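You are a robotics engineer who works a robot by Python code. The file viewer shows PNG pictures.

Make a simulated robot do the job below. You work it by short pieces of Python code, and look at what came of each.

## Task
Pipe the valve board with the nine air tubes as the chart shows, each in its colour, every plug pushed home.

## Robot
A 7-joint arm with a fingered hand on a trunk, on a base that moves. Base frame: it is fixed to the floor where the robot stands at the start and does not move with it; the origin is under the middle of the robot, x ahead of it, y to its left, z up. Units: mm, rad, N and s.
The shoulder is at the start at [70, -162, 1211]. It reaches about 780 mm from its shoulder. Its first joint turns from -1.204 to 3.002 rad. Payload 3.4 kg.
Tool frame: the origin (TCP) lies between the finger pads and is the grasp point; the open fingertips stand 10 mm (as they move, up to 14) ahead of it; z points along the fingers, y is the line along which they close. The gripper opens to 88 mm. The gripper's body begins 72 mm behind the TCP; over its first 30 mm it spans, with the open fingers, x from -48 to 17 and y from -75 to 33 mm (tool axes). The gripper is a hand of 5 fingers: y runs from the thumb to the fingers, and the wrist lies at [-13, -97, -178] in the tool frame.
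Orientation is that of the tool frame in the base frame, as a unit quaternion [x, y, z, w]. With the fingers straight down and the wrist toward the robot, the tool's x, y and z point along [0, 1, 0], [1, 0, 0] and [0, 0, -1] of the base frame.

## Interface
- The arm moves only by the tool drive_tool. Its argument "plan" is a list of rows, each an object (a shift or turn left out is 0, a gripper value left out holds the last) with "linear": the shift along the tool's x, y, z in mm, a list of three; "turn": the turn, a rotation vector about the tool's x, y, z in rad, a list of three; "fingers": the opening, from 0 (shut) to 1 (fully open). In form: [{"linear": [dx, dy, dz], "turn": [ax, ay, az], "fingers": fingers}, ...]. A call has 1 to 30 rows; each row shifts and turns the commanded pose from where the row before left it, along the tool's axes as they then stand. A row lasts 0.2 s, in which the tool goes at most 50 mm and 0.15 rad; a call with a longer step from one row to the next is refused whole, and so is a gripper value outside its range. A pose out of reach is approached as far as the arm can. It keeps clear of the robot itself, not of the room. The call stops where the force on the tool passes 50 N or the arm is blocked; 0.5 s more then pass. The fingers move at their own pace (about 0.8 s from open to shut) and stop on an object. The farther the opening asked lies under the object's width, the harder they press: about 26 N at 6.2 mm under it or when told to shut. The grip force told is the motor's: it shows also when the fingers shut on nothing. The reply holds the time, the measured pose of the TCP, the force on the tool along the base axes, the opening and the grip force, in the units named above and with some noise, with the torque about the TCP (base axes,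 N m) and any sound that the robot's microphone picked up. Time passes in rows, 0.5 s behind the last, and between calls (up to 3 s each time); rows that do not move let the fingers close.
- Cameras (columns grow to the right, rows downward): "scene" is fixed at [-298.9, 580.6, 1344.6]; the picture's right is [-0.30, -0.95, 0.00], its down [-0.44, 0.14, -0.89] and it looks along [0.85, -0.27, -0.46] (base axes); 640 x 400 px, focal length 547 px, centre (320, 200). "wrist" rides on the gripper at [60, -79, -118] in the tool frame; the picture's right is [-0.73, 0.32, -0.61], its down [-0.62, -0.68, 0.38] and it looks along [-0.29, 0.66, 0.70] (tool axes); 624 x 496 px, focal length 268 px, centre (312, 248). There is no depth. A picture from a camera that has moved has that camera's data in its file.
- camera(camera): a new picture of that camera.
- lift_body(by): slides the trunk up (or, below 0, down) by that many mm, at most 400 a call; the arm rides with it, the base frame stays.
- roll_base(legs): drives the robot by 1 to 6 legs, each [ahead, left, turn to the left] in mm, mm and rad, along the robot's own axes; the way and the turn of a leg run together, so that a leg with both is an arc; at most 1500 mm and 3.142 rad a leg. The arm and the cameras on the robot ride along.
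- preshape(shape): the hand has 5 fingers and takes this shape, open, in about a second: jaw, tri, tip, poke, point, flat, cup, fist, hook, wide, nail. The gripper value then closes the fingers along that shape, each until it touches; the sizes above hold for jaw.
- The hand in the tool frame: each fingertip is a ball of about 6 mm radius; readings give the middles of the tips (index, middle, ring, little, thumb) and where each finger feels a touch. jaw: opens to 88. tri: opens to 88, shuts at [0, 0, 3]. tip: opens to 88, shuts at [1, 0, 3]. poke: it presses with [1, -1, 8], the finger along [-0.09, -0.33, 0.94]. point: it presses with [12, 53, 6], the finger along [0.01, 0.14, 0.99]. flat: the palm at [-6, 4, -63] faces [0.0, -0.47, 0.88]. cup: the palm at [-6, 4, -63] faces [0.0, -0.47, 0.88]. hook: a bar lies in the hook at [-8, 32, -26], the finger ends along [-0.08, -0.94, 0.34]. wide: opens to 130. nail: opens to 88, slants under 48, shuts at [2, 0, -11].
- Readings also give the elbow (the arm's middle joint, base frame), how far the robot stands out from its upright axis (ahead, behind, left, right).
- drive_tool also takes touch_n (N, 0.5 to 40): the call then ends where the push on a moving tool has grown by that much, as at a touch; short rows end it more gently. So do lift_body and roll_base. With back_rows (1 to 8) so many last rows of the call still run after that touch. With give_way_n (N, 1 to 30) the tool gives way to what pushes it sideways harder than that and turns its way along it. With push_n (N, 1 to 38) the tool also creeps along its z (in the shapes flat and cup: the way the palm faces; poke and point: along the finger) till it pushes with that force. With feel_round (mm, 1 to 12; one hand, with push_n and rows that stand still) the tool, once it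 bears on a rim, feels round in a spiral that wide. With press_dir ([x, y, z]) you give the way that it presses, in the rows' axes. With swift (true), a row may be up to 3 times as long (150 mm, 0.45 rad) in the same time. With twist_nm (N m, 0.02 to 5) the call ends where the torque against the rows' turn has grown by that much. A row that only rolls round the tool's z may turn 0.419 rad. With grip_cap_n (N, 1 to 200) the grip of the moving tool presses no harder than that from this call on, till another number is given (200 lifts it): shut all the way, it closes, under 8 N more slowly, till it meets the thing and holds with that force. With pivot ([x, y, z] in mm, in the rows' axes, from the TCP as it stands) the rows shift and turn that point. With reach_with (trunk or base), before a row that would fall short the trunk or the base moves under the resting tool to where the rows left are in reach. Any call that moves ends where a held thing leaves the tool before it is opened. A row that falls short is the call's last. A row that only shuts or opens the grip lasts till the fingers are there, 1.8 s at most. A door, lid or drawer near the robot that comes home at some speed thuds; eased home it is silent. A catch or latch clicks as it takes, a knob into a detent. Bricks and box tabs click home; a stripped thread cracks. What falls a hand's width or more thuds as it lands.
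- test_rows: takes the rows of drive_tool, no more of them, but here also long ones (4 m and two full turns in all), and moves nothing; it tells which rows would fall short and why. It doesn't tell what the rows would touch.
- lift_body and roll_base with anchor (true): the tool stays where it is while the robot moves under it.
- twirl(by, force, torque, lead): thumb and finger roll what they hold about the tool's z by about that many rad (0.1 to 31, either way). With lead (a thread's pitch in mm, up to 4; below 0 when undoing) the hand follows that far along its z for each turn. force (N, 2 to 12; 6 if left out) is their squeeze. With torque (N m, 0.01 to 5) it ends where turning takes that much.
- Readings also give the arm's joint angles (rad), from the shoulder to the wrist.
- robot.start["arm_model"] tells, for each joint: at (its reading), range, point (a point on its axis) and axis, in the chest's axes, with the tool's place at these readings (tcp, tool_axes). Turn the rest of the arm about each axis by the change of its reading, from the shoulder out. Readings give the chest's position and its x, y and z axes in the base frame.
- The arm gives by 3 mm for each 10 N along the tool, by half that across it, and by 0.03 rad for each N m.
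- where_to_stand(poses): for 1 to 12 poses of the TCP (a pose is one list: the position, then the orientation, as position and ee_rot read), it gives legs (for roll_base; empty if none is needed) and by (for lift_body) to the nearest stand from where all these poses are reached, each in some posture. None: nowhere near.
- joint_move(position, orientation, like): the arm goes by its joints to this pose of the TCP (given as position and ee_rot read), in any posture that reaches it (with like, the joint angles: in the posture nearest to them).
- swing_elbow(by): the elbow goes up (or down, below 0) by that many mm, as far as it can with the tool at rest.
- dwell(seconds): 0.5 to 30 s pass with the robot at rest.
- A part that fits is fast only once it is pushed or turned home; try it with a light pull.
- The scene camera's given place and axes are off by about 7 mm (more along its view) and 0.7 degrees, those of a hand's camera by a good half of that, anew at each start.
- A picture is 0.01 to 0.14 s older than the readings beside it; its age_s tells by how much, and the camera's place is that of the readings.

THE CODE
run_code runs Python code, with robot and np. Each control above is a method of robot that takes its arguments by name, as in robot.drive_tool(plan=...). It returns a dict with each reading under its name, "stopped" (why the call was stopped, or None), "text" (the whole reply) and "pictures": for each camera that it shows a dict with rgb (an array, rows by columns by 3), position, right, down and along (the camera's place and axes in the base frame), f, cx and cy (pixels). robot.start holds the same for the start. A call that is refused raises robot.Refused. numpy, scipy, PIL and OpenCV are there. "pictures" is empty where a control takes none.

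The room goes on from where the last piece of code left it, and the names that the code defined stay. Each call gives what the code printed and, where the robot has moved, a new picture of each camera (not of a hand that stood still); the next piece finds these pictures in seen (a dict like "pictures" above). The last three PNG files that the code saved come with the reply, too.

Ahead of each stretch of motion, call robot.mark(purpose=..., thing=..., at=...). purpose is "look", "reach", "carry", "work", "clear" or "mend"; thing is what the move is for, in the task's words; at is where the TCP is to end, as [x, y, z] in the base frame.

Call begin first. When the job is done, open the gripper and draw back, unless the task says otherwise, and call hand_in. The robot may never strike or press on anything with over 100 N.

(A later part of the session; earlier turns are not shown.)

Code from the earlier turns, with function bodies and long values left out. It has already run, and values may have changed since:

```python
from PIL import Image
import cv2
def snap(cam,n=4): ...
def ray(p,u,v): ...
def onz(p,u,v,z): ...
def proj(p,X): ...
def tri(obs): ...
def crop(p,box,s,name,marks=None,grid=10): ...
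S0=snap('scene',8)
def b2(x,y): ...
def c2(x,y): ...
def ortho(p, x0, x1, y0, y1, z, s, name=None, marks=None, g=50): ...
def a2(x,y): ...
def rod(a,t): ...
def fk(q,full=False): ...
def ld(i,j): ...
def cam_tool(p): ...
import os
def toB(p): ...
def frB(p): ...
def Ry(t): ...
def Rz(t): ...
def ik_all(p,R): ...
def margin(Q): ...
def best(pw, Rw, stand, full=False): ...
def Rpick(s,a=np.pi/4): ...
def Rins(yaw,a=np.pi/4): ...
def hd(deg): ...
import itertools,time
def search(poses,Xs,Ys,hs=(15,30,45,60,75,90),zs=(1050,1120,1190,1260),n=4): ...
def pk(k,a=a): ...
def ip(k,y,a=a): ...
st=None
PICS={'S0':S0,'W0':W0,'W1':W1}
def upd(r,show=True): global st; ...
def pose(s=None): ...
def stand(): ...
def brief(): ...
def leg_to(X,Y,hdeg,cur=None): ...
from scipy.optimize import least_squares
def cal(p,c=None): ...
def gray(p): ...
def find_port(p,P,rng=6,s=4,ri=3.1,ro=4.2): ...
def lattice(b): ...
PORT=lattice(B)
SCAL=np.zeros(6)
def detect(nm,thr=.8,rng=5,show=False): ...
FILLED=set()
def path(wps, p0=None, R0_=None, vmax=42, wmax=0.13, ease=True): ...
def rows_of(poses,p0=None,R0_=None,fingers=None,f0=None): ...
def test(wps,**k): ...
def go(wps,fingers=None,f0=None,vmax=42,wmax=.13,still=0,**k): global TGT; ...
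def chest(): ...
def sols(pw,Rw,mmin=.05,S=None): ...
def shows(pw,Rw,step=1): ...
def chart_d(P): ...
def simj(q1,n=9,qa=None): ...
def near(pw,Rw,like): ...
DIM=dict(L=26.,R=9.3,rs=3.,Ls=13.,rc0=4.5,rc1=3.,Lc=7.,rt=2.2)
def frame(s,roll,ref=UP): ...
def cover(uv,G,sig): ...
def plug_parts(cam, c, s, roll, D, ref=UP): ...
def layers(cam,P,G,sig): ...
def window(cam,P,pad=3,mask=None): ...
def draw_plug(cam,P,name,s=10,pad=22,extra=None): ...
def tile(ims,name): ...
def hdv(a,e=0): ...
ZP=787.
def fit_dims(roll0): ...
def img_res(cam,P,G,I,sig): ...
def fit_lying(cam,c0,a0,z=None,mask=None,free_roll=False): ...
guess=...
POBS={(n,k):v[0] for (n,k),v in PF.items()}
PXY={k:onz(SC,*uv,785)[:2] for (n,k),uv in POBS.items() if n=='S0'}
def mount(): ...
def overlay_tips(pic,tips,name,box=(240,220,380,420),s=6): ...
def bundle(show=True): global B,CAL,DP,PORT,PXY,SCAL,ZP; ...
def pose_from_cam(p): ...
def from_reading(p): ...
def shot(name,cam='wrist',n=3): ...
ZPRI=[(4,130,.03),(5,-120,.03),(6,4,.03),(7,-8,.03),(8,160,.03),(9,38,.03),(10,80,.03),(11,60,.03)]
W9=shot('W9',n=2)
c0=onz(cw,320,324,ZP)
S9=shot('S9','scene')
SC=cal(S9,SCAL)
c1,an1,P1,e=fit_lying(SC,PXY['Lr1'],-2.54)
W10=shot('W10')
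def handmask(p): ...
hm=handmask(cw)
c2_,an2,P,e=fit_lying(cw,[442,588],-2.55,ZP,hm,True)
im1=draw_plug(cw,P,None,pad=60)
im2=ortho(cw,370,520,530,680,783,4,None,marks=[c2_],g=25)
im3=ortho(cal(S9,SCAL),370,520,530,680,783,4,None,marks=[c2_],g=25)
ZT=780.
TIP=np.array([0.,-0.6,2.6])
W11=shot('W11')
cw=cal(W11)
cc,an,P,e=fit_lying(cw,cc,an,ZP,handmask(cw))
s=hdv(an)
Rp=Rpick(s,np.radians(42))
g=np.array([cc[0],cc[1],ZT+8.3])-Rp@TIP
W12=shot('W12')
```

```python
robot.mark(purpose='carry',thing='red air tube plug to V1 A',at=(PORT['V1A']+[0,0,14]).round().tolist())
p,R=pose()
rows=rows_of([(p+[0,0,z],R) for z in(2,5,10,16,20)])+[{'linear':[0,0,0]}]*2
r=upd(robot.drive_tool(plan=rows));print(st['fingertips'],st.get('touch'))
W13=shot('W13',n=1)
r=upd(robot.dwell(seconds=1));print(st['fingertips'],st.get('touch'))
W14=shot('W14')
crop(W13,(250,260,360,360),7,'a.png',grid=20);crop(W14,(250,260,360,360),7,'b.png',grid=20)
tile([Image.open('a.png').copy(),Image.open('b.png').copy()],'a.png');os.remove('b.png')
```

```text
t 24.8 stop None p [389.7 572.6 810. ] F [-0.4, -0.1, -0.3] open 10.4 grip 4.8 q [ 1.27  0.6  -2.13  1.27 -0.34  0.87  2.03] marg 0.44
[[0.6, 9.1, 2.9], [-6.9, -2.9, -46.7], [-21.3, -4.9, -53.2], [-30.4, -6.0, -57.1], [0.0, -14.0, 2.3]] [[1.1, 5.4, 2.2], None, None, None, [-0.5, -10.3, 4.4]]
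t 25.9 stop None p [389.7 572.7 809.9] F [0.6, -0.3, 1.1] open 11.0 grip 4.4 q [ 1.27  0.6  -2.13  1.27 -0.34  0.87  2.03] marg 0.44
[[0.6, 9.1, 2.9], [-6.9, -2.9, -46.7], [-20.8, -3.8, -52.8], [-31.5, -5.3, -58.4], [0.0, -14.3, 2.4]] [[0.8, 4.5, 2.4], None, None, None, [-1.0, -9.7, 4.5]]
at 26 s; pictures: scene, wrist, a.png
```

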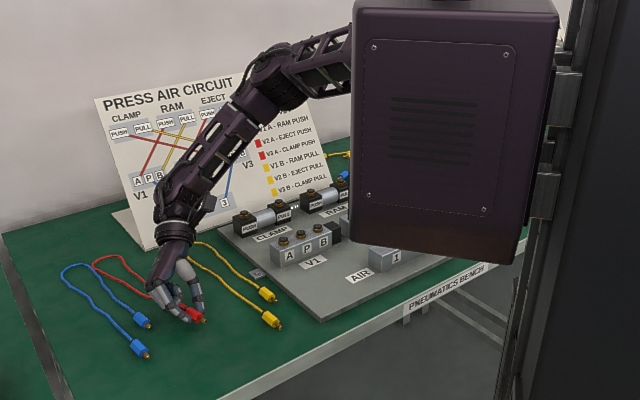

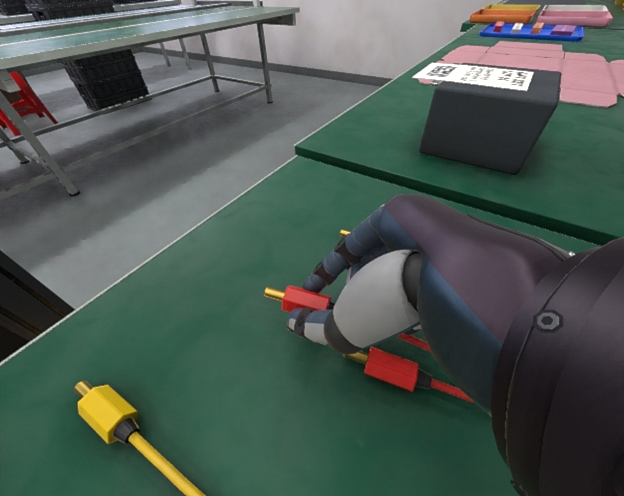

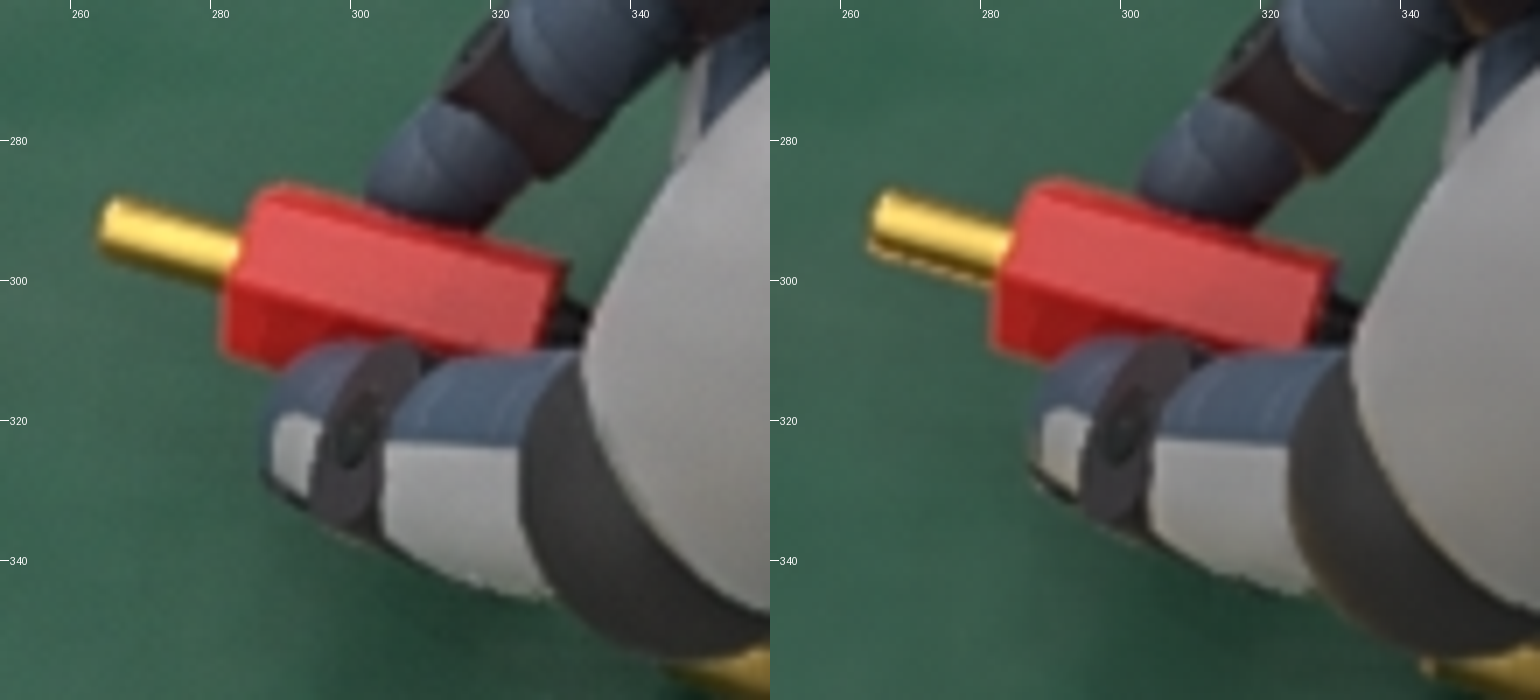

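```python
a=np.radians(42)
qn=np.array(st['joint angles'])
for yaw in (90,110):
    Ri=Rins(np.radians(yaw),a);pi_=PORT['V1A']+[0,0,60]
    Q,E,M=sols(pi_,Ri,.15);print(yaw)
    for q,e,m in zip(Q,E,M): print('  ',q,toB(e).round(),round(m,2),np.abs(q-qn).max().round(2))
Ri=Rins(np.radians(105),a);q1=near(pi_,Ri,np.array([-.9,.78,.3,2.22,-1.79,.39,1.31]));print(q1);simj(q1)
```

```text
90
110
   [-0.98  0.89  0.43  2.35  1.13 -0.42 -1.41] [ 383. -135. 1085.] 0.16 3.44
   [-0.91  0.79  0.44  2.35  1.19 -0.54 -1.52] [ 363. -124. 1061.] 0.16 3.55
   [-0.84  0.69  0.47  2.35  1.23 -0.66 -1.6 ] [ 346. -110. 1038.] 0.16 3.63
   [-0.78  0.59  0.5   2.35  1.25 -0.78 -1.66] [ 331.  -93. 1015.] 0.16 3.69
   [-0.71  0.49  0.54  2.35  1.25 -0.9  -1.71] [318. -72. 994.] 0.16 3.74
   [-0.65  0.4   0.58  2.35  1.25 -1.02 -1.76] [308. -49. 974.] 0.16 3.79
   [-0.58  0.31  0.62  2.35  1.24 -1.14 -1.81] [301. -23. 956.] 0.16 3.84
   [-0.51  0.22  0.68  2.35  1.23 -1.26 -1.85] [297.   5. 940.] 0.15 3.88
   [-0.98  0.89  0.43  2.35 -2.01  0.42  1.73] [ 383. -135. 1085.] 0.16 2.56
   [-0.91  0.79  0.44  2.35 -1.95  0.54  1.62] [ 363. -124. 1061.] 0.16 2.57
   [-0.84  0.69  0.47  2.35 -1.91  0.66  1.54] [ 346. -110. 1038.] 0.16 2.6
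   [-0.78  0.59  0.5   2.35 -1.89  0.78  1.48] [ 331.  -93. 1015.] 0.16 2.63
   [-0.71  0.49  0.54  2.35 -1.89  0.9   1.43] [318. -72. 994.] 0.16 2.67
   [-0.65  0.4   0.58  2.35 -1.89  1.02  1.38] [308. -49. 974.] 0.16 2.71
   [-0.58  0.31  0.62  2.35 -1.9   1.14  1.33] [301. -23. 956.] 0.16 2.75
   [-0.51  0.22  0.68  2.35 -1.91  1.26  1.29] [297.   5. 940.] 0.15 2.8
   [-0.99  2.08 -0.43  2.35 -1.25 -0.98  1.44] [ 619.    1. 1265.] 0.16 2.26
   [-0.88  1.97 -0.45  2.35 -1.25 -0.86  1.39] [ 603.  -27. 1261.] 0.16 2.15
   [-0.73  1.88 -0.53  2.35 -1.24 -0.74  1.34] [ 584.  -52. 1253.] 0.16 2.0
   [-0.48  1.78 -0.7   2.35 -1.22 -0.62  1.27] [ 564.  -75. 1243.] 0.16 1.75
   [ 0.02  1.71 -1.12  2.35 -1.18 -0.5   1.18] [ 543.  -96. 1230.] 0.16 1.37
   [ 0.84  1.7  -1.87  2.35 -1.1  -0.39  1.06] [ 520. -113. 1214.] 0.16 1.25
   [ 1.43  1.77 -2.38  2.35 -0.93 -0.28  0.85] [ 497. -126. 1196.] 0.16 1.18
   [-0.99  2.08 -0.43  2.35  1.89  0.98 -1.7 ] [ 619.    1. 1265.] 0.16 3.73
   [-0.88  1.97 -0.45  2.35  1.89  0.86 -1.75] [ 603.  -27. 1261.] 0.16 3.78
   [-0.73  1.88 -0.53  2.35  1.9   0.74 -1.8 ] [ 584.  -52. 1253.] 0.16 3.83
   [-0.48  1.78 -0.7   2.35  1.92  0.62 -1.87] [ 564.  -75. 1243.] 0.16 3.9
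   [ 0.02  1.71 -1.12  2.35  1.96  0.5  -1.96] [ 543.  -96. 1230.] 0.16 3.99
   [ 0.84  1.7  -1.87  2.35  2.05  0.39 -2.08] [ 520. -113. 1214.] 0.16 4.11
   [ 1.43  1.77 -2.38  2.35  2.21  0.28 -2.29] [ 497. -126. 1196.] 0.16 4.32
[-0.85  0.67  0.44  2.39 -2.1   0.63  1.74]
0.0 [558. 411. 810.] low 808.0 chart 163.0 elbow [ 645.  171. 1117.] tilt 42.0
0.12 [471. 429. 805.] low 793.0 chart 219.0 elbow [ 622.  155. 1061.] tilt 44.0
0.25 [419. 446. 818.] low 796.0 chart 259.0 elbow [ 590.  129. 1014.] tilt 44.0
0.38 [405. 456. 835.] low 805.0 chart 285.0 elbow [551.  95. 980.] tilt 44.0
0.5 [425. 453. 845.] low 813.0 chart 297.0 elbow [507.  56. 960.] tilt 42.0
0.62 [469. 426. 848.] low 816.0 chart 284.0 elbow [462.  13. 955.] tilt 38.0
0.75 [525. 370. 848.] low 822.0 chart 265.0 elbow [417. -31. 966.] tilt 35.0
0.88 [579. 290. 860.] low 844.0 chart 228.0 elbow [376. -73. 994.] tilt 37.0
1.0 [621. 202. 897.] low 896.0 chart 216.0 elbow [ 341. -109. 1037.] tilt 48.0
at 26 s; pictures: none, as the robot has not moved
```

```python
def jpath(q1,n=30,qa=None):
    qa=np.array(st['joint angles']) if qa is None else qa;c,Rc=chest();out=[]
    for t in np.linspace(0,1,n):
        p,R=fk(qa+(q1-qa)*t);out.append((c+Rc@p,Rc@R))
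    return out
for yaw in (105,120):
  Ri=Rins(np.radians(yaw),a);pi_=PORT['V1A']+[0,0,45]
  for like in ([0.84,1.7,-1.87,2.35,-1.1,-0.39,1.06],[0.,1.7,-1.1,2.35,-1.2,-0.5,1.2]):
    q1=near(pi_,Ri,np.array(like));print(yaw,q1);simj(q1,6)
    jp=jpath(q1,7);n=len(jp)
    w=[(p+[0,0,max(0,z-p[2])],R) for (p,R),z in zip(jp[1:-1],(850,880,895,900,900))]+[(pi_,Ri),(pi_-[0,0,33],Ri)]
    test(w)
```

```text
105 [ 1.05  1.65 -2.12  2.35 -0.99 -0.52  0.97]
0.0 [558. 411. 810.] low 808.0 chart 163.0 elbow [ 645.  171. 1117.] tilt 42.0
0.2 [573. 356. 776.] low 772.0 chart 157.0 elbow [ 644.  105. 1119.] tilt 26.0
0.4 [585. 307. 765.] low 759.0 chart 168.0 elbow [ 630.   41. 1128.] tilt 10.0
0.6 [597. 267. 778.] low 772.0 chart 178.0 elbow [ 605.  -17. 1144.] tilt 11.0
0.8 [609. 233. 817.] low 813.0 chart 186.0 elbow [ 570.  -68. 1168.] tilt 29.0
1.0 [621. 202. 882.] low 881.0 chart 209.0 elbow [ 527. -107. 1198.] tilt 48.0
14 would fall short: row 12, 13, 14 (row 12: joint 3, 7 at its end (1 is at the shoulder); short by 13.0 mm and 0.122 rad; another posture of the arm reaches the last pose; with reach_with the robot looks for a place from which the rows are in reach)
fingertips at the last pose, as now bent (base frame): [[511.0, 408.0, 846.0], [492.0, 380.0, 885.0], [496.0, 382.0, 900.0], [499.0, 383.0, 911.0], [524.0, 389.0, 847.0]]
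105 [-0.36  1.66 -0.79  2.35 -1.06 -0.62  1.09]
0.0 [558. 411. 810.] low 808.0 chart 163.0 elbow [ 645.  171. 1117.] tilt 42.0
0.2 [522. 374. 758.] low 750.0 chart 182.0 elbow [ 620.   89. 1068.] tilt 35.0
0.4 [526. 323. 737.] low 725.0 chart 197.0 elbow [ 583.    8. 1060.] tilt 23.0
0.6 [559. 259. 750.] low 739.0 chart 206.0 elbow [ 552.  -56. 1091.] tilt 12.0
0.8 [599. 207. 802.] low 795.0 chart 196.0 elbow [ 539.  -91. 1149.] tilt 27.0
1.0 [621. 202. 882.] low 881.0 chart 209.0 elbow [ 551.  -90. 1212.] tilt 48.0
16 every row is in reach
fingertips at the last pose, as now bent (base frame): [[511.0, 408.0, 846.0], [492.0, 380.0, 885.0], [496.0, 382.0, 900.0], [499.0, 383.0, 911.0], [524.0, 389.0, 847.0]]
120 [ 0.79  1.68 -1.81  2.23 -1.74 -0.27  1.62]
0.0 [558. 411. 810.] low 808.0 chart 163.0 elbow [ 645.  171. 1117.] tilt 42.0
0.2 [572. 343. 766.] low 764.0 chart 153.0 elbow [ 640.  101. 1110.] tilt 27.0
0.4 [588. 286. 749.] low 747.0 chart 159.0 elbow [ 623.   34. 1115.] tilt 11.0
0.6 [606. 243. 762.] low 760.0 chart 163.0 elbow [ 596.  -26. 1134.] tilt 8.0
0.8 [620. 215. 808.] low 805.0 chart 169.0 elbow [ 563.  -75. 1167.] tilt 27.0
1.0 [621. 202. 882.] low 881.0 chart 199.0 elbow [ 525. -109. 1211.] tilt 48.0
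15 every row is in reach
fingertips at the last pose, as now bent (base frame): [[509.0, 407.0, 846.0], [497.0, 375.0, 886.0], [501.0, 378.0, 900.0], [504.0, 380.0, 911.0], [526.0, 392.0, 848.0]]
120 [-0.12  1.7  -0.98  2.23 -1.65 -0.39  1.58]
0.0 [558. 411. 810.] low 808.0 chart 163.0 elbow [ 645.  171. 1117.] tilt 42.0
0.2 [538. 355. 752.] low 748.0 chart 168.0 elbow [ 625.   90. 1077.] tilt 32.0
0.4 [547. 296. 728.] low 721.0 chart 177.0 elbow [ 593.   12. 1073.] tilt 18.0
0.6 [578. 235. 742.] low 735.0 chart 185.0 elbow [ 563.  -51. 1103.] tilt 8.0
0.8 [613. 196. 797.] low 793.0 chart 175.0 elbow [ 545.  -89. 1160.] tilt 27.0
1.0 [621. 202. 882.] low 881.0 chart 199.0 elbow [ 547.  -92. 1227.] tilt 48.0
16 every row is in reach
fingertips at the last pose, as now bent (base frame): [[509.0, 407.0, 846.0], [498.0, 375.0, 886.0], [502.0, 378.0, 900.0], [504.0, 380.0, 911.0], [526.0, 392.0, 847.0]]
at 26 s; pictures: scene, wrist
```

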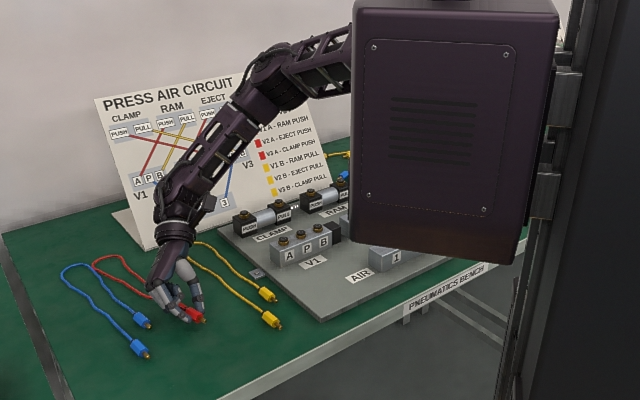

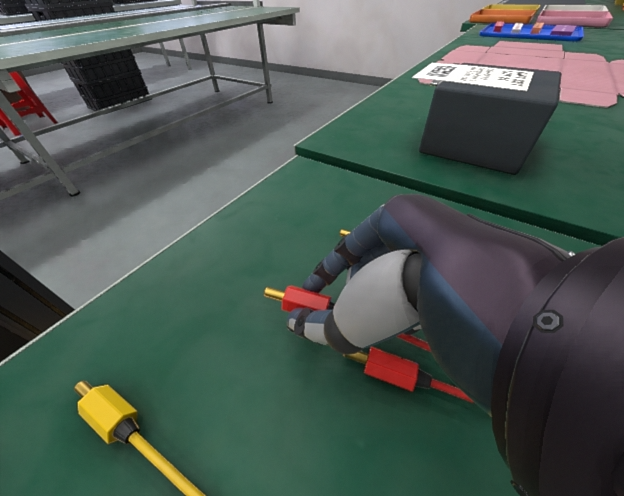

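```python
Ri=Rins(np.radians(120),a);pi_=PORT['V1A']+[0,0,47]
q1=near(pi_,Ri,np.array([0.84,1.7,-1.87,2.35,-1.1,-0.39,1.06]));jp=jpath(q1,7)
w=[(p+[0,0,max(0,z-p[2])],R) for (p,R),z in zip(jp[1:-1],(850,880,895,900,900))]+[(pi_,Ri)]
rr=test(w+[(pi_-[0,0,36],Ri)])
if 'every row' in rr['text']:
    r=go(w,still=2);print(st['fingertips'],st.get('touch'))
    W15=shot('W15');S15=shot('S15','scene');crop(W15,(180,210,380,390),6,'a.png',grid=20,marks=proj(cal(W15),np.array(list(PORT.values()))))
    crop(S15,(240,170,360,270),9,'b.png',grid=20)
```

```text
15 every row is in reach
fingertips at the last pose, as now bent (base frame): [[509.0, 407.0, 845.0], [498.0, 375.0, 884.0], [502.0, 378.0, 899.0], [504.0, 380.0, 910.0], [526.0, 392.0, 846.0]]
t 30.0 stop None p [516.  401.4 883.3] F [-0.5, 0.2, -0.3] open 12.4 grip 4.5 q [ 1.5   1.73 -2.45  2.24 -1.77 -0.14  1.63] marg 0.12
  err [-0.7  2.8 -0.4] [-2.  9. -2.]
[[0.6, 9.1, 2.9], [-6.7, -3.3, -47.8], [-21.4, -4.0, -53.8], [-30.8, -5.8, -57.9], [1.0, -14.4, 2.4]] [[1.3, 5.1, 1.8], None, None, None, [0.4, -9.4, 2.6]]
at 31 s; pictures: scene, wrist, a.png, b.png
```

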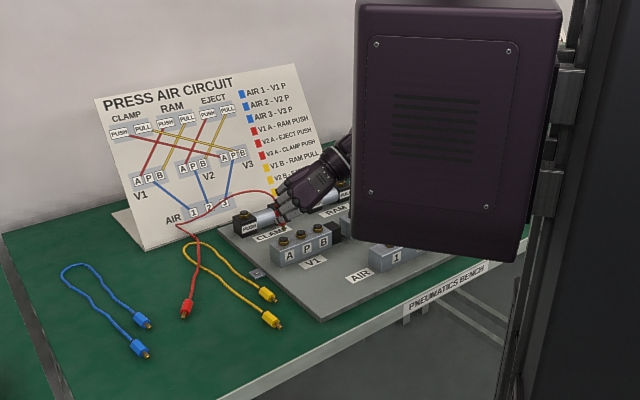

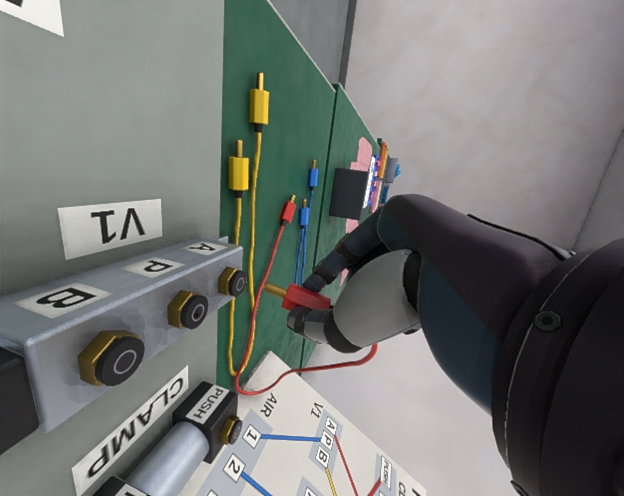

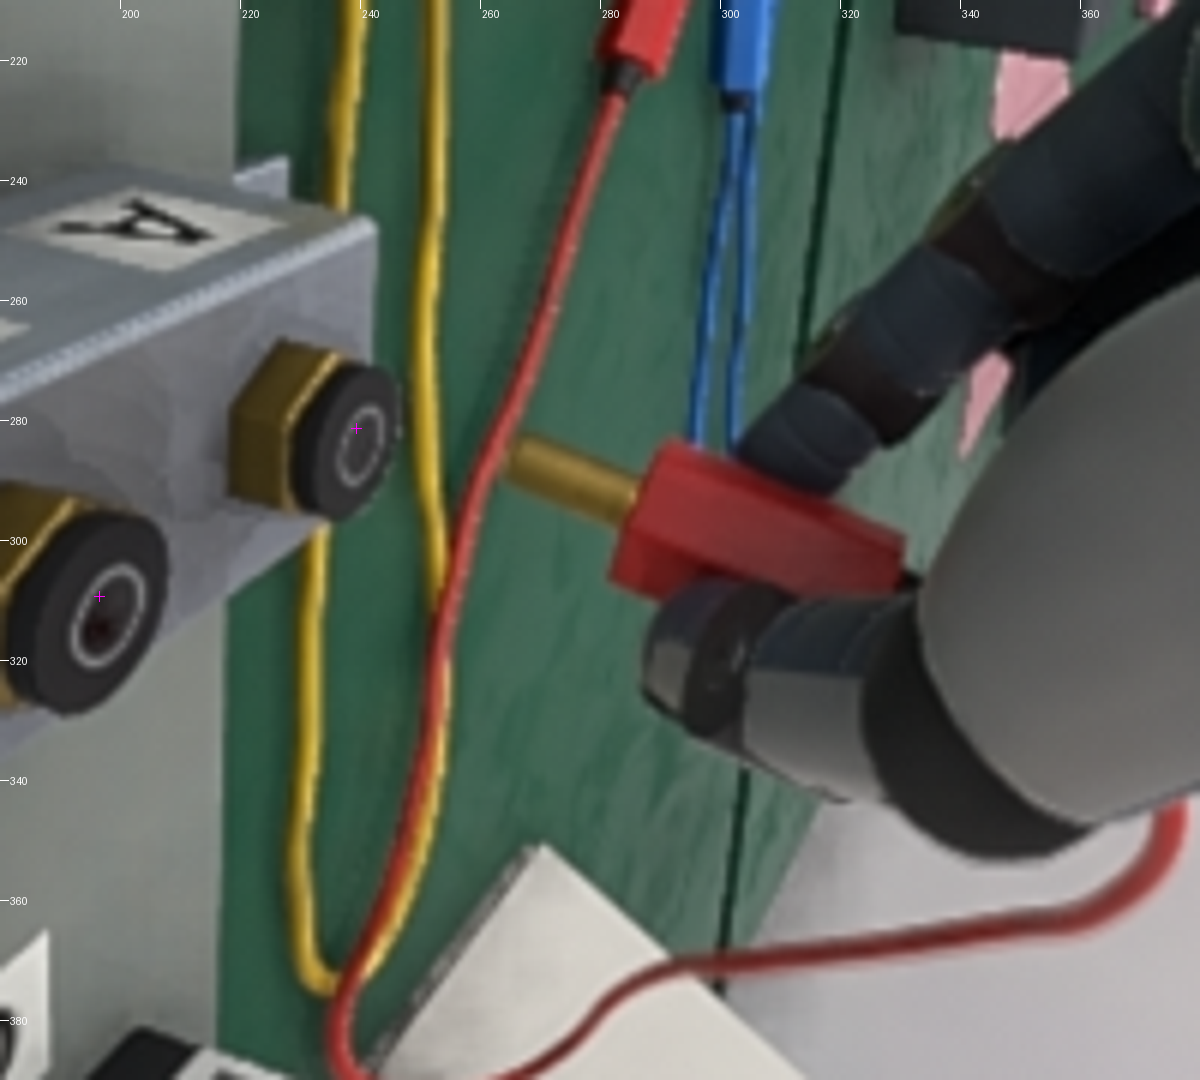

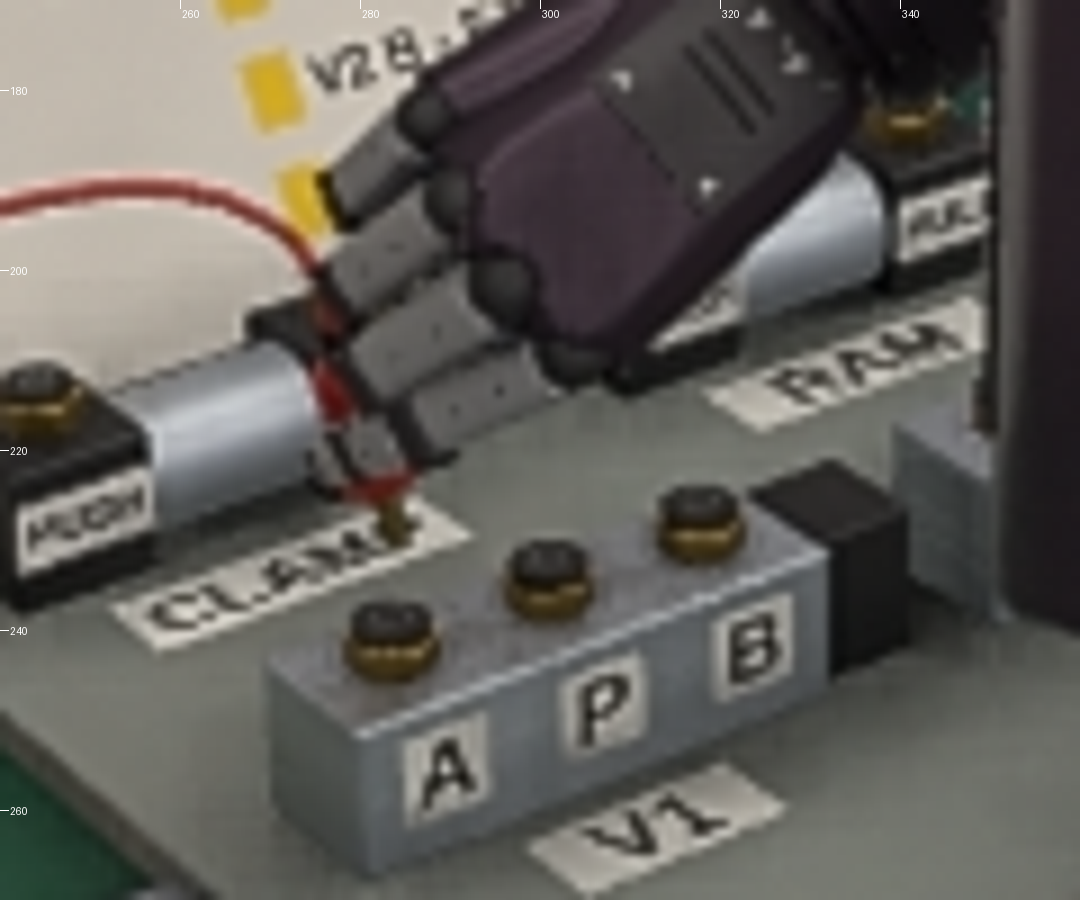

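```python
THUMB=np.array([(284,324),(286,311),(291,306),(299,304.5),(311,305.5),(329,306),(331,296),(345,276),(360,276),(360,370),(284,348)],float)
def thumbmask(p,tips):
    m=np.zeros(p['rgb'].shape[:2],np.uint8);mt=mount()
    d=proj(mt,np.array(tips[4]))-proj(mt,np.array([1.0,-14.4,2.4]))
    cv2.fillPoly(m,[(THUMB+d).round().astype(np.int32)],1);return m>0
OPP=np.array([[.7,-.7,0],[.4,.4,-.8],[.25,.25,.25]]).T
def fit_held(pic,x0=None,name='a.png',show=True):
    mt=dict(mount());mt['rgb']=pic['rgb'];tips=np.array(pic['reply']['fingertips']);mid=(tips[0]+tips[4])/2
    tm=thumbmask(pic,tips);X=np.array([1.,0,0]);Y=np.array([0,1.,0])
    def mk(x):
        s=np.array([np.cos(x[3])*np.cos(x[4]),np.sin(x[4]),np.sin(x[3])*np.cos(x[4])]);return x[:3],s,plug_parts(mt,x[:3],s,x[5],DIM,ref=Y)
    def prior(x):
        c,s,_=mk(x);d=mid-c;d=d-s*(d@s);n=np.cross(s,Y)
        return np.array([d@Y/.5,(d@n)/1.5,x[4]/.1])
    starts=[x0] if x0 is not None else [np.array([*mid,aa,0,rr]) for aa in(.6,.8) for rr in(.0,.35,.7)]
    out=[]
    for x in starts:
        x=np.array(x,float)
        for sig,pad in((1.5,5),(.7,2.5)):
            P=mk(x)[2];G,I=window(mt,P,pad,tm);I=I@OPP
            # background by spreading from outside the outline
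            G2,_=window(mt,P,pad-.5 if sig<1 else 3.5,None);hole=np.zeros(tm.shape,np.float32);hole[G2[:,1].astype(int),G2[:,0].astype(int)]=1
            wgt=(1-hole)*(~tm);im=pic['rgb'].astype(np.float32)
            num=cv2.GaussianBlur(im*wgt[...,None],(0,0),1.5)+1e-3*cv2.GaussianBlur(im*wgt[...,None],(0,0),6);den=cv2.GaussianBlur(wgt,(0,0),1.5)+1e-3*cv2.GaussianBlur(wgt,(0,0),6)
            BG=(num/(den[...,None]+1e-12))[G[:,1].astype(int),G[:,0].astype(int)]@OPP
            def f(x):
                P=mk(x)[2];Lr,bg=layers(mt,P,G,sig)
                n=len(P['stem'])//2;a_,b_=proj(mt,np.array([P['stem'][:n].mean(0),P['stem'][n:].mean(0)]));d=(b_-a_)/np.linalg.norm(b_-a_)
                lat=np.clip((G-a_)@np.array([-d[1],d[0]])/4.5,-1,1);lon=((G-a_)@d+20)/20
                A=np.concatenate([Lr,Lr[:6]*lon*.3,[Lr[8]*lat*.3,Lr[8]*lat**2*.3]]).T;reg=np.r_[np.full(11,1e-2),np.full(8,.3)]
                J=I-BG*bg[:,None];col=np.linalg.solve(A.T@A+np.diag(reg),A.T@J)
                return np.concatenate([(A@col-J).ravel(),np.repeat(prior(x)*4,16)])
            o=least_squares(f,x,loss='soft_l1',f_scale=6,x_scale=[1,1,1,.05,.05,.1],max_nfev=14,ftol=1e-4);x=o.x
        out.append((o.cost/len(G),x))
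    out.sort(key=lambda t:t[0]);x=out[0][1];c,s,P=mk(x)
    if show: print('held c',c,'a',np.degrees(x[3]).round(1),'side',np.degrees(x[4]).round(1),'roll',np.degrees(x[5]).round(),'mid',mid,'cost',[round(t[0],1) for t in out])
    if name: draw_plug(mt,P,name)
    return c,s,x,P
t=time.time();hc,hs,hx,HP=fit_held(W15);print(time.time()-t)
p,R=pose();tipw=p+R@(hc+hs*(13+13.5));print('tip',tipw,'axis',toB(R@hs))
detect('W15',.8,5,True)
print('tip-port',toB(tipw-PORT['V1A']))
SC=cal(S15,SCAL);print(proj(SC,tipw),proj(SC,PORT['V1A']))
```

```text
held c [ 0.58 -2.89  2.97] a 26.7 side -0.3 roll 18.0 mid [ 0.8  -2.65  2.65] cost [np.float64(27.9), np.float64(28.1), np.float64(28.2), np.float64(28.2), np.float64(31.7), np.float64(31.9)]
4.957001447677612
tip [514.69 395.42 855.35] axis [-0.24 -0.14 -0.96]
W15 V1A [2.43 1.22] 0.89
W15 V1P [2.47 1.13] 0.9
W15 V1B [2.52 1.1 ] 0.85
W15 CLpush [2.79 1.25] 0.67
tip-port [-2.97 -2.3  18.63]
[285.07 230.2 ] [283.45 238.98]
at 31 s; pictures: a.png
```

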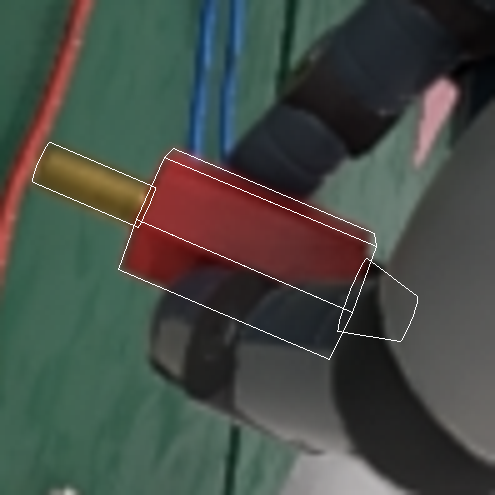

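```python
del OBS['W15','CLpush'] if False else None
```

```text
Traceback (most recent call last):
  File "code42", line 2
    del OBS['W15','CLpush'] if False else None
        ^^^^^^^^^^^^^^^^^^^^^^^^^^^^^^^^^^^^^^
SyntaxError: cannot delete conditional expression
at 31 s; pictures: none, as the robot has not moved
```

```python
ZPRI=[z for z in ZPRI if z[0]!=26]+[(26,786.95,.4)]
for nm,ks in (('W7',['Lb1','Lr1','Ly1','Ly2']),('W10',['Lb1','Lr1','Ly1','Ly2']),('W11',['Lb1','Lr1','Ly1'])):
    cw=cal(PICS[nm]);hm=handmask(cw)
    for k in ks:
        try:
            cc,an,P,e=fit_lying(cw,PXY[k],guess[k][1],ZP,hm);print(nm,k,cc[:2]-PXY[k],round(e,1))
            if e<19: POBS[nm,k]=proj(cw,cc)
        except Exception as ex: print(nm,k,ex)
bundle();print({k:(v[:3].round(2).tolist(),(v[3:]*1000).round(1).tolist()) for k,v in DP.items()})
detect('W15',.8,5,True)
S15=shot('S15','scene',8)
d=np.abs(S15['rgb'].astype(int)-S0['rgb']).max(2)
print(d[222:236,278:290])
print(S15['rgb'][222:236,278:290,2])
```

```text
W7 Lb1 [ 1.58 -2.13] 9.1
W7 Lr1 [ 0.86 -1.5 ] 10.9
W7 Ly1 [ 0.37 -0.93] 11.6
W7 Ly2 [ 0.06 -1.09] 12.3
W10 Lb1 [ 3.22 -2.54] 8.9
W10 Lr1 [ 2.83 -1.44] 10.9
W10 Ly1 [ 2.63 -0.55] 11.3
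W10 Ly2 [ 2.17 -0.45] 12.3
W11 Lb1 [-1.96  0.06] 20.7
W11 Lr1 [-0.34 -1.84] 10.9
W11 Ly1 [-0.29 -1.73] 10.7
B [ 620.87    4.68   -0.    837.41  130.01 -120.      4.     -8.    160.     37.99   80.     60.      0.12   -0.01] yaw -0.0002 ZP 787.46 
sd [0.42 0.36 0.   0.38] 0.39 CAL [ 0.48 -2.08 -5.  ] [-4.03 -2.84  0.19] sd [0.46 0.44 0.43] [1.31 1.47 1.35] 
SCAL [ 3.4   5.91 -0.88] [  7.54 -10.48   4.14] rms 0.06 0.18 0.11 n 26 mount [  64.16  -81.69 -121.07] tips [ 0.88  1.56  0.87 -0.14]
{'W0': ([-0.12, 0.0, 0.02], [0.0, -0.2, -1.8]), 'W10': ([-0.08, -1.22, 0.09], [1.3, 0.1, 0.6]), 'W11': ([0.8, 0.07, 0.11], [-0.1, 1.7, -0.2]), 'W15': ([0.01, -0.44, -0.41], [0.3, 0.4, 0.4]), 'W2': ([0.04, 0.17, 0.12], [-0.5, -0.2, -0.3]), 'W3': ([-0.27, -0.02, 0.26], [0.3, -0.2, 2.1]), 'W4': ([-0.18, -0.02, -0.27], [-0.2, -1.6, 0.2]), 'W6': ([-0.18, 0.49, -0.11], [-4.1, -0.8, 0.3]), 'W7': ([0.36, -0.01, -0.01], [0.7, 0.3, -1.4])}
W15 V1A [0.51 0.05] 0.9
W15 V1P [0.53 0.11] 0.92
W15 V1B [0.59 0.24] 0.87
W15 CLpush [0.39 0.01] 0.67
[[ 25  14  45  75  85  81  82  48  27   7   7   3]
 [ 62  28  37  54  57  48  24  21  31  15   6   4]
 [ 51  51  46  32  47  66  30  14  26   9   3   3]
 [ 26  19  39  58  65  48  27  24  12   6   5   2]
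 [ 14  17  24  31 110 116 119  18   7   7   5   3]
 [  2   4   3  39 134 100  42  28   6   3   3   1]
 [  7   7  10  23  60 146 116  42   4   2   1   3]
 [  3   3   8  19  19  43  32  79   2   4   3   4]
 [  3   3   7  11   3  21  55  55   5   7   3   4]
 [  5   6  10   8  14  41  50   8   5   8   5   5]
 [  5   4   9  12  10   8  11   3   5   4   4   4]
 [  5   8  10   9   6   3   2   4   5   5   4   4]
 [  4   4   4   6   5   4   4   5   5   6   4   3]
 [  3   4   3   2   5   2   2   2   3   4   5   7]]
[[ 35  24  55  80  80  68  67  41  39  65  94  98]
 [ 65  24  23  35  33  29  31  50  98  97  98  96]
 [ 40  36  30  24  22  22  48  76  98  93  94  95]
 [ 45  46  44  23  19  35  64 143 151  97  90  93]
 [ 86  87  89  64  20  30  59 186 179 162 118  94]
 [ 90 125 151 141  40  29  37  99 129 177 176 152]
 [164 170 166  93  22  27  34  32  93 168 173 176]
 [ 71  75 152 106  42  21  36  81 180 174 172 175]
 [ 60  27  68 124 114  42  47  92 176 171 175 151]
 [114  83  88  74  95 117 146 182 171 134  97  91]
 [ 94  68 108 185 187 186 155 103  95  93  92  96]
 [163 188 182 157 140 102  97  92  94  95  98  98]
 [157 140 101  92  92  97  93  97  98  97  98 100]
 [ 94  93  94  97  96 100 104 101 102 101 100 104]]
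at 31 s; pictures: none, as the robot has not moved
```

```python
def board_shift(pic,near_=None,rng=4,show=True):
    # shift of the board as this picture sees it (3 unknowns, with a prior)
    cam=cal(pic);obs=[]
    for k,P in PORT.items():
        if k in FILLED or np.linalg.norm(P-cam['position'])>330: continue
        f=find_port(cam,P,rng)
        if f and f[2]>.75: obs.append((k,f[1],f[2]))
    def res(d): return np.concatenate([(proj(cam,PORT[k]+d)-uv)/.2 for k,uv,_ in obs]+[d/[1.5,1.5,.7]])
    o=least_squares(res,np.zeros(3),loss='soft_l1')
    if show: print('board shift',o.x,[(k,round(s,2)) for k,_,s in obs],'res',np.abs(o.fun[:-3]).max().round(1) if obs else None)
    return o.x,[k for k,_,_ in obs]
LT=13+13.5
def assess(pic,port,x0=None,name='a.png'):
    hc,hs,hx,HP=fit_held(pic,x0,None);p,R=pose(pic['reply']);d,ks=board_shift(pic)
    tip=p+R@(hc+hs*LT);P=PORT[port]+d;ax=R@hs
    print('tip-port (bench)',toB(tip-P),'axis',toB(ax),'tilt',np.degrees(np.arccos(-ax[2])).round(1))
    if name:
        mt=dict(mount());mt['rgb']=pic['rgb'];t=np.linspace(0,6.28,24);ring=P+np.stack([np.cos(t),np.sin(t),0*t],1)*4.2
        draw_plug(mt,HP,name,pad=70,extra=[(ring-p)@R])
    return dict(c=hc,s=hs,x=hx,tip=tip,P=P,ax=ax,p=p,R=R)
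H=assess(W15,'V1A',hx)
SC=cal(S15,SCAL);print(proj(SC,H['tip']),proj(SC,H['P']))
tgt=H['p']+(H['P']-H['ax']*4-H['tip'])
r=go([(tgt,H['R'])],vmax=8,still=2)
W16=shot('W16');H=assess(W16,'V1A',H['x']);S16=shot('S16','scene',6)
crop(S16,(265,210,305,250),14,'b.png',marks=proj(SC,np.array([H['tip'],H['P']])),grid=10)
```

```text
held c [ 1.17 -2.57  1.62] a 26.8 side -0.3 roll 18.0 mid [ 0.8  -2.65  2.65] cost [np.float64(27.9)]
board shift [ 0.55  0.55 -0.15] [('V1A', 0.9), ('V1P', 0.92), ('V1B', 0.87)] res 0.3
tip-port (bench) [-5.44 -3.53 18.55] axis [-0.23 -0.13 -0.96] tilt 15.7
[285.81 230.43] [282.85 238.84]
t 32.2 stop None p [519.6 404.2 868.3] F [0.2, 0.3, 0.7] open 11.1 grip 4.9 q [ 1.5   1.65 -2.49  2.18 -1.74 -0.22  1.61] marg 0.07
  err [-1.  -3.2 -0.3] [0. 0. 0.]
held c [ 0.32 -1.92  2.78] a 29.9 side 1.6 roll 15.0 mid [ 0.8  -2.65  2.65] cost [np.float64(31.0)]
board shift [-1.1  -0.53 -0.52] [('V1A', 0.81), ('V1P', 0.9), ('V1B', 0.86)] res 0.3
tip-port (bench) [2.49 1.11 3.45] axis [-0.21 -0.08 -0.98] tilt 12.7
at 32 s; pictures: scene, wrist, a.png, b.png
```

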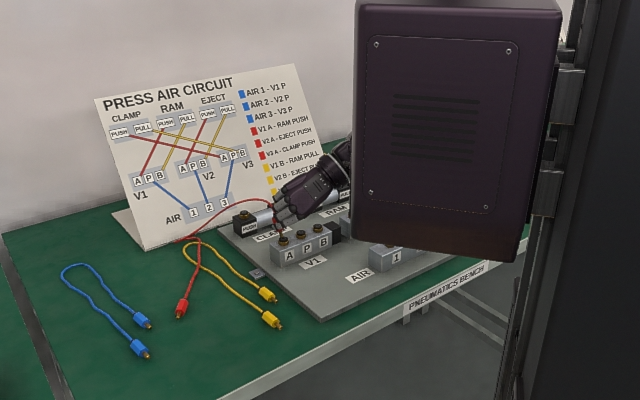

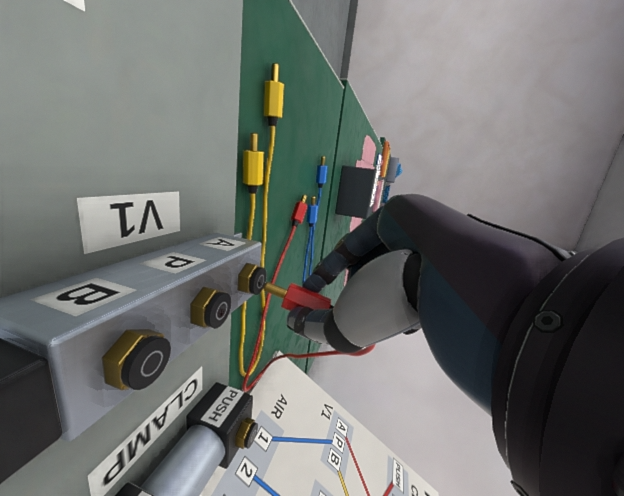

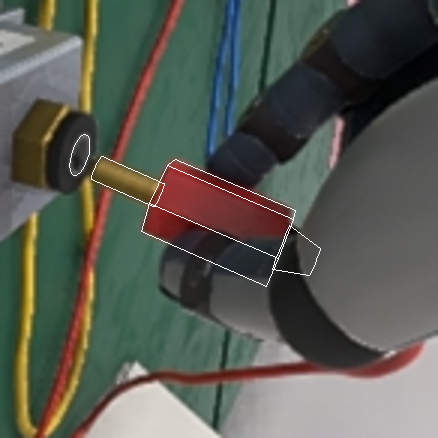

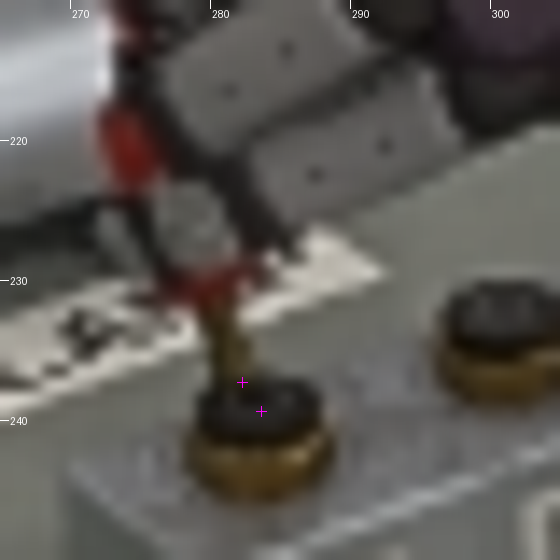

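```python
def rel(ds,R=None,turns=None,**k):
    # rows from a list of cumulative base-frame shifts
    p,R0_=pose();poses=[(p+np.array(d,float),R0_ if turns is None else turns[i]) for i,d in enumerate(ds)]
    still=k.pop('still',0);f=k.pop('fingers',None)
    r=upd(robot.drive_tool(plan=rows_of(poses,fingers=f)+[{'linear':[0,0,0]}]*still,**k));print('  moved',(pose()[0]-p).round(1),'asked',np.round(ds[-1],1),st.get('mean force'),st['fingertips'][0],st['fingertips'][4]);return r
robot.mark(purpose='work',thing='red plug into V1 A',at=(PORT['V1A']+[0,0,14]).round().tolist())
cor=-np.array([2.2,2.5,0])
r=rel([cor*.7+[0,0,-.5],cor+[0,0,-2],cor+[0,0,-4],cor+[0,0,-6]],touch_n=3,still=2)
W17=shot('W17');H=assess(W17,'V1A',H['x']);S17=shot('S17','scene',6)
crop(S17,(265,210,305,250),14,'b.png',marks=proj(SC,np.array([H['tip'],H['P']])),grid=10)
crop(W17,(240,255,340,335),10,'c.png',grid=10)
```

```text
t 34.2 stop None p [516.7 403.8 862.5] F [-0.2, 0.8, 3.0] open 11.0 grip 5.5 q [ 1.48  1.63 -2.51  2.17 -1.72 -0.26  1.58] marg 0.06
  moved [-2.9 -0.4 -5.8] asked [-2.2 -2.5 -6. ] [0.23, 0.34, 2.08] [0.7, 9.6, 3.8] [0.2, -11.9, 2.1]
held c [-1.04 -0.76  2.37] a 32.1 side 1.5 roll 15.0 mid [ 0.45 -1.15  2.95] cost [np.float64(28.6)]
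board shift [-1.92  0.7  -0.17] [('V1P', 0.88), ('V1B', 0.88)] res 0.4
tip-port (bench) [ 0.84  2.   -1.62] axis [-0.17 -0.06 -0.98] tilt 10.5
at 34 s; pictures: scene, wrist, a.png, b.png, c.png
```

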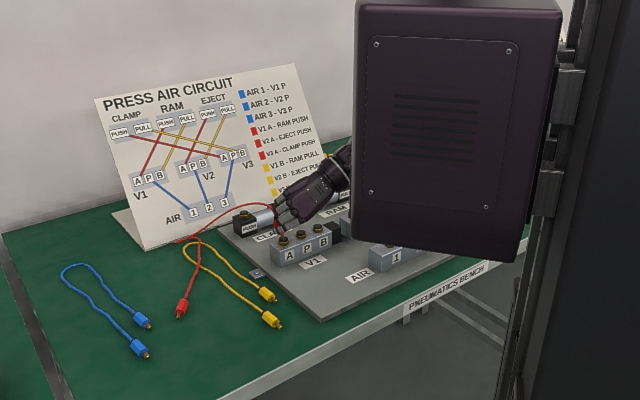

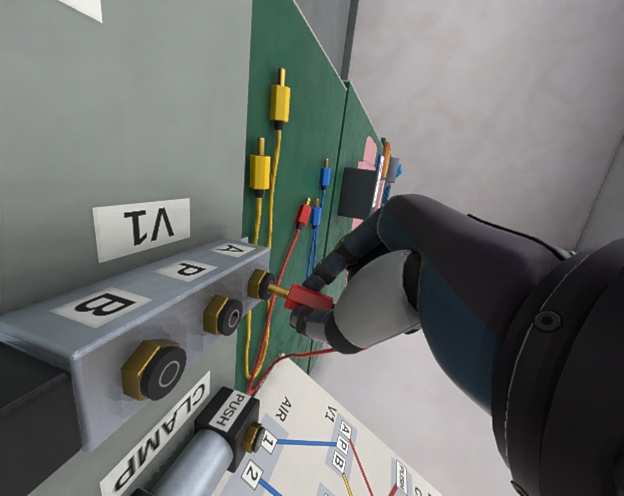

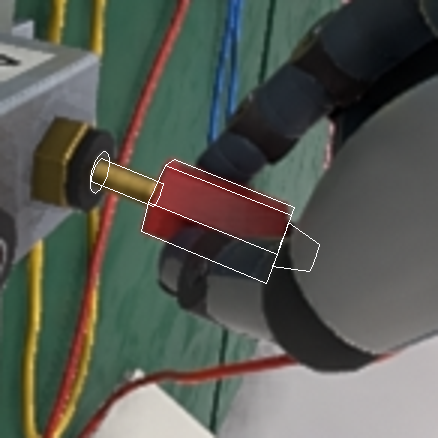

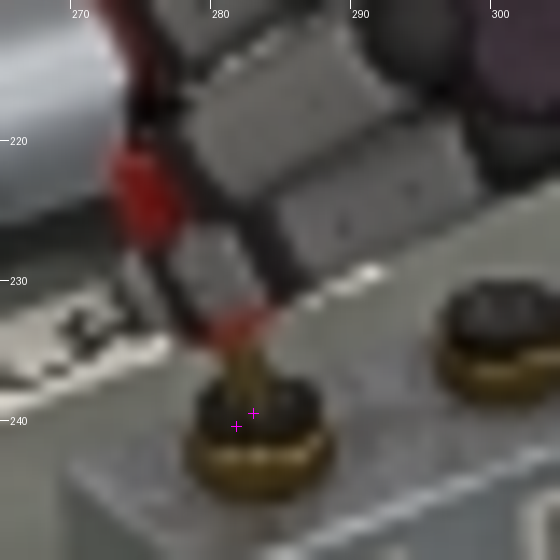

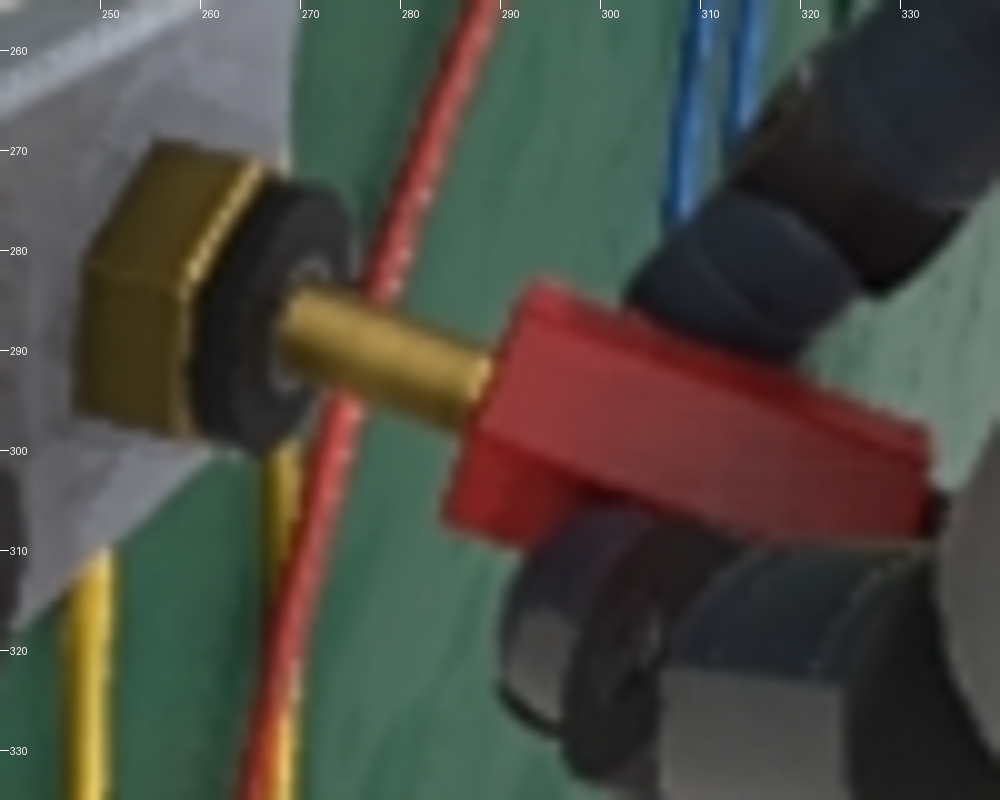

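```python
lat=frB([-4.4,-2.4,0])
r=rel([lat*.35+[0,0,-.2],lat*.7+[0,0,-.4],lat+[0,0,-1],lat+[0,0,-2.5]],touch_n=4,still=2)
W18=shot('W18');H=assess(W18,'V1A',H['x'],None);S18=shot('S18','scene',6)
crop(S18,(265,210,305,250),14,'b.png',grid=10)
crop(W18,(240,255,340,335),10,'c.png',grid=10)
```

```text
t 35.5 stop None p [513.6 399.4 861.2] F [0.6, 1.6, 3.8] open 9.0 grip 10.1 q [ 1.47  1.63 -2.52  2.17 -1.72 -0.28  1.57] marg 0.05
  moved [-3.1 -4.4 -1.3] asked [-3.3 -3.7 -2.5] [-0.22, 1.57, 3.55] [0.7, 9.6, 3.8] [-0.8, -12.5, 2.2]
held c [-0.95 -1.79 -0.2 ] a 47.2 side 3.9 roll 18.0 mid [-0.05 -1.45  3.  ] cost [np.float64(25.9)]
board shift [-1.87 -0.63  0.05] [('V1P', 0.86), ('V1B', 0.86)] res 0.2
tip-port (bench) [ 1.12  2.77 -1.77] axis [ 0.03  0.11 -0.99] tilt 6.4
at 36 s; pictures: scene, wrist, b.png, c.png
```

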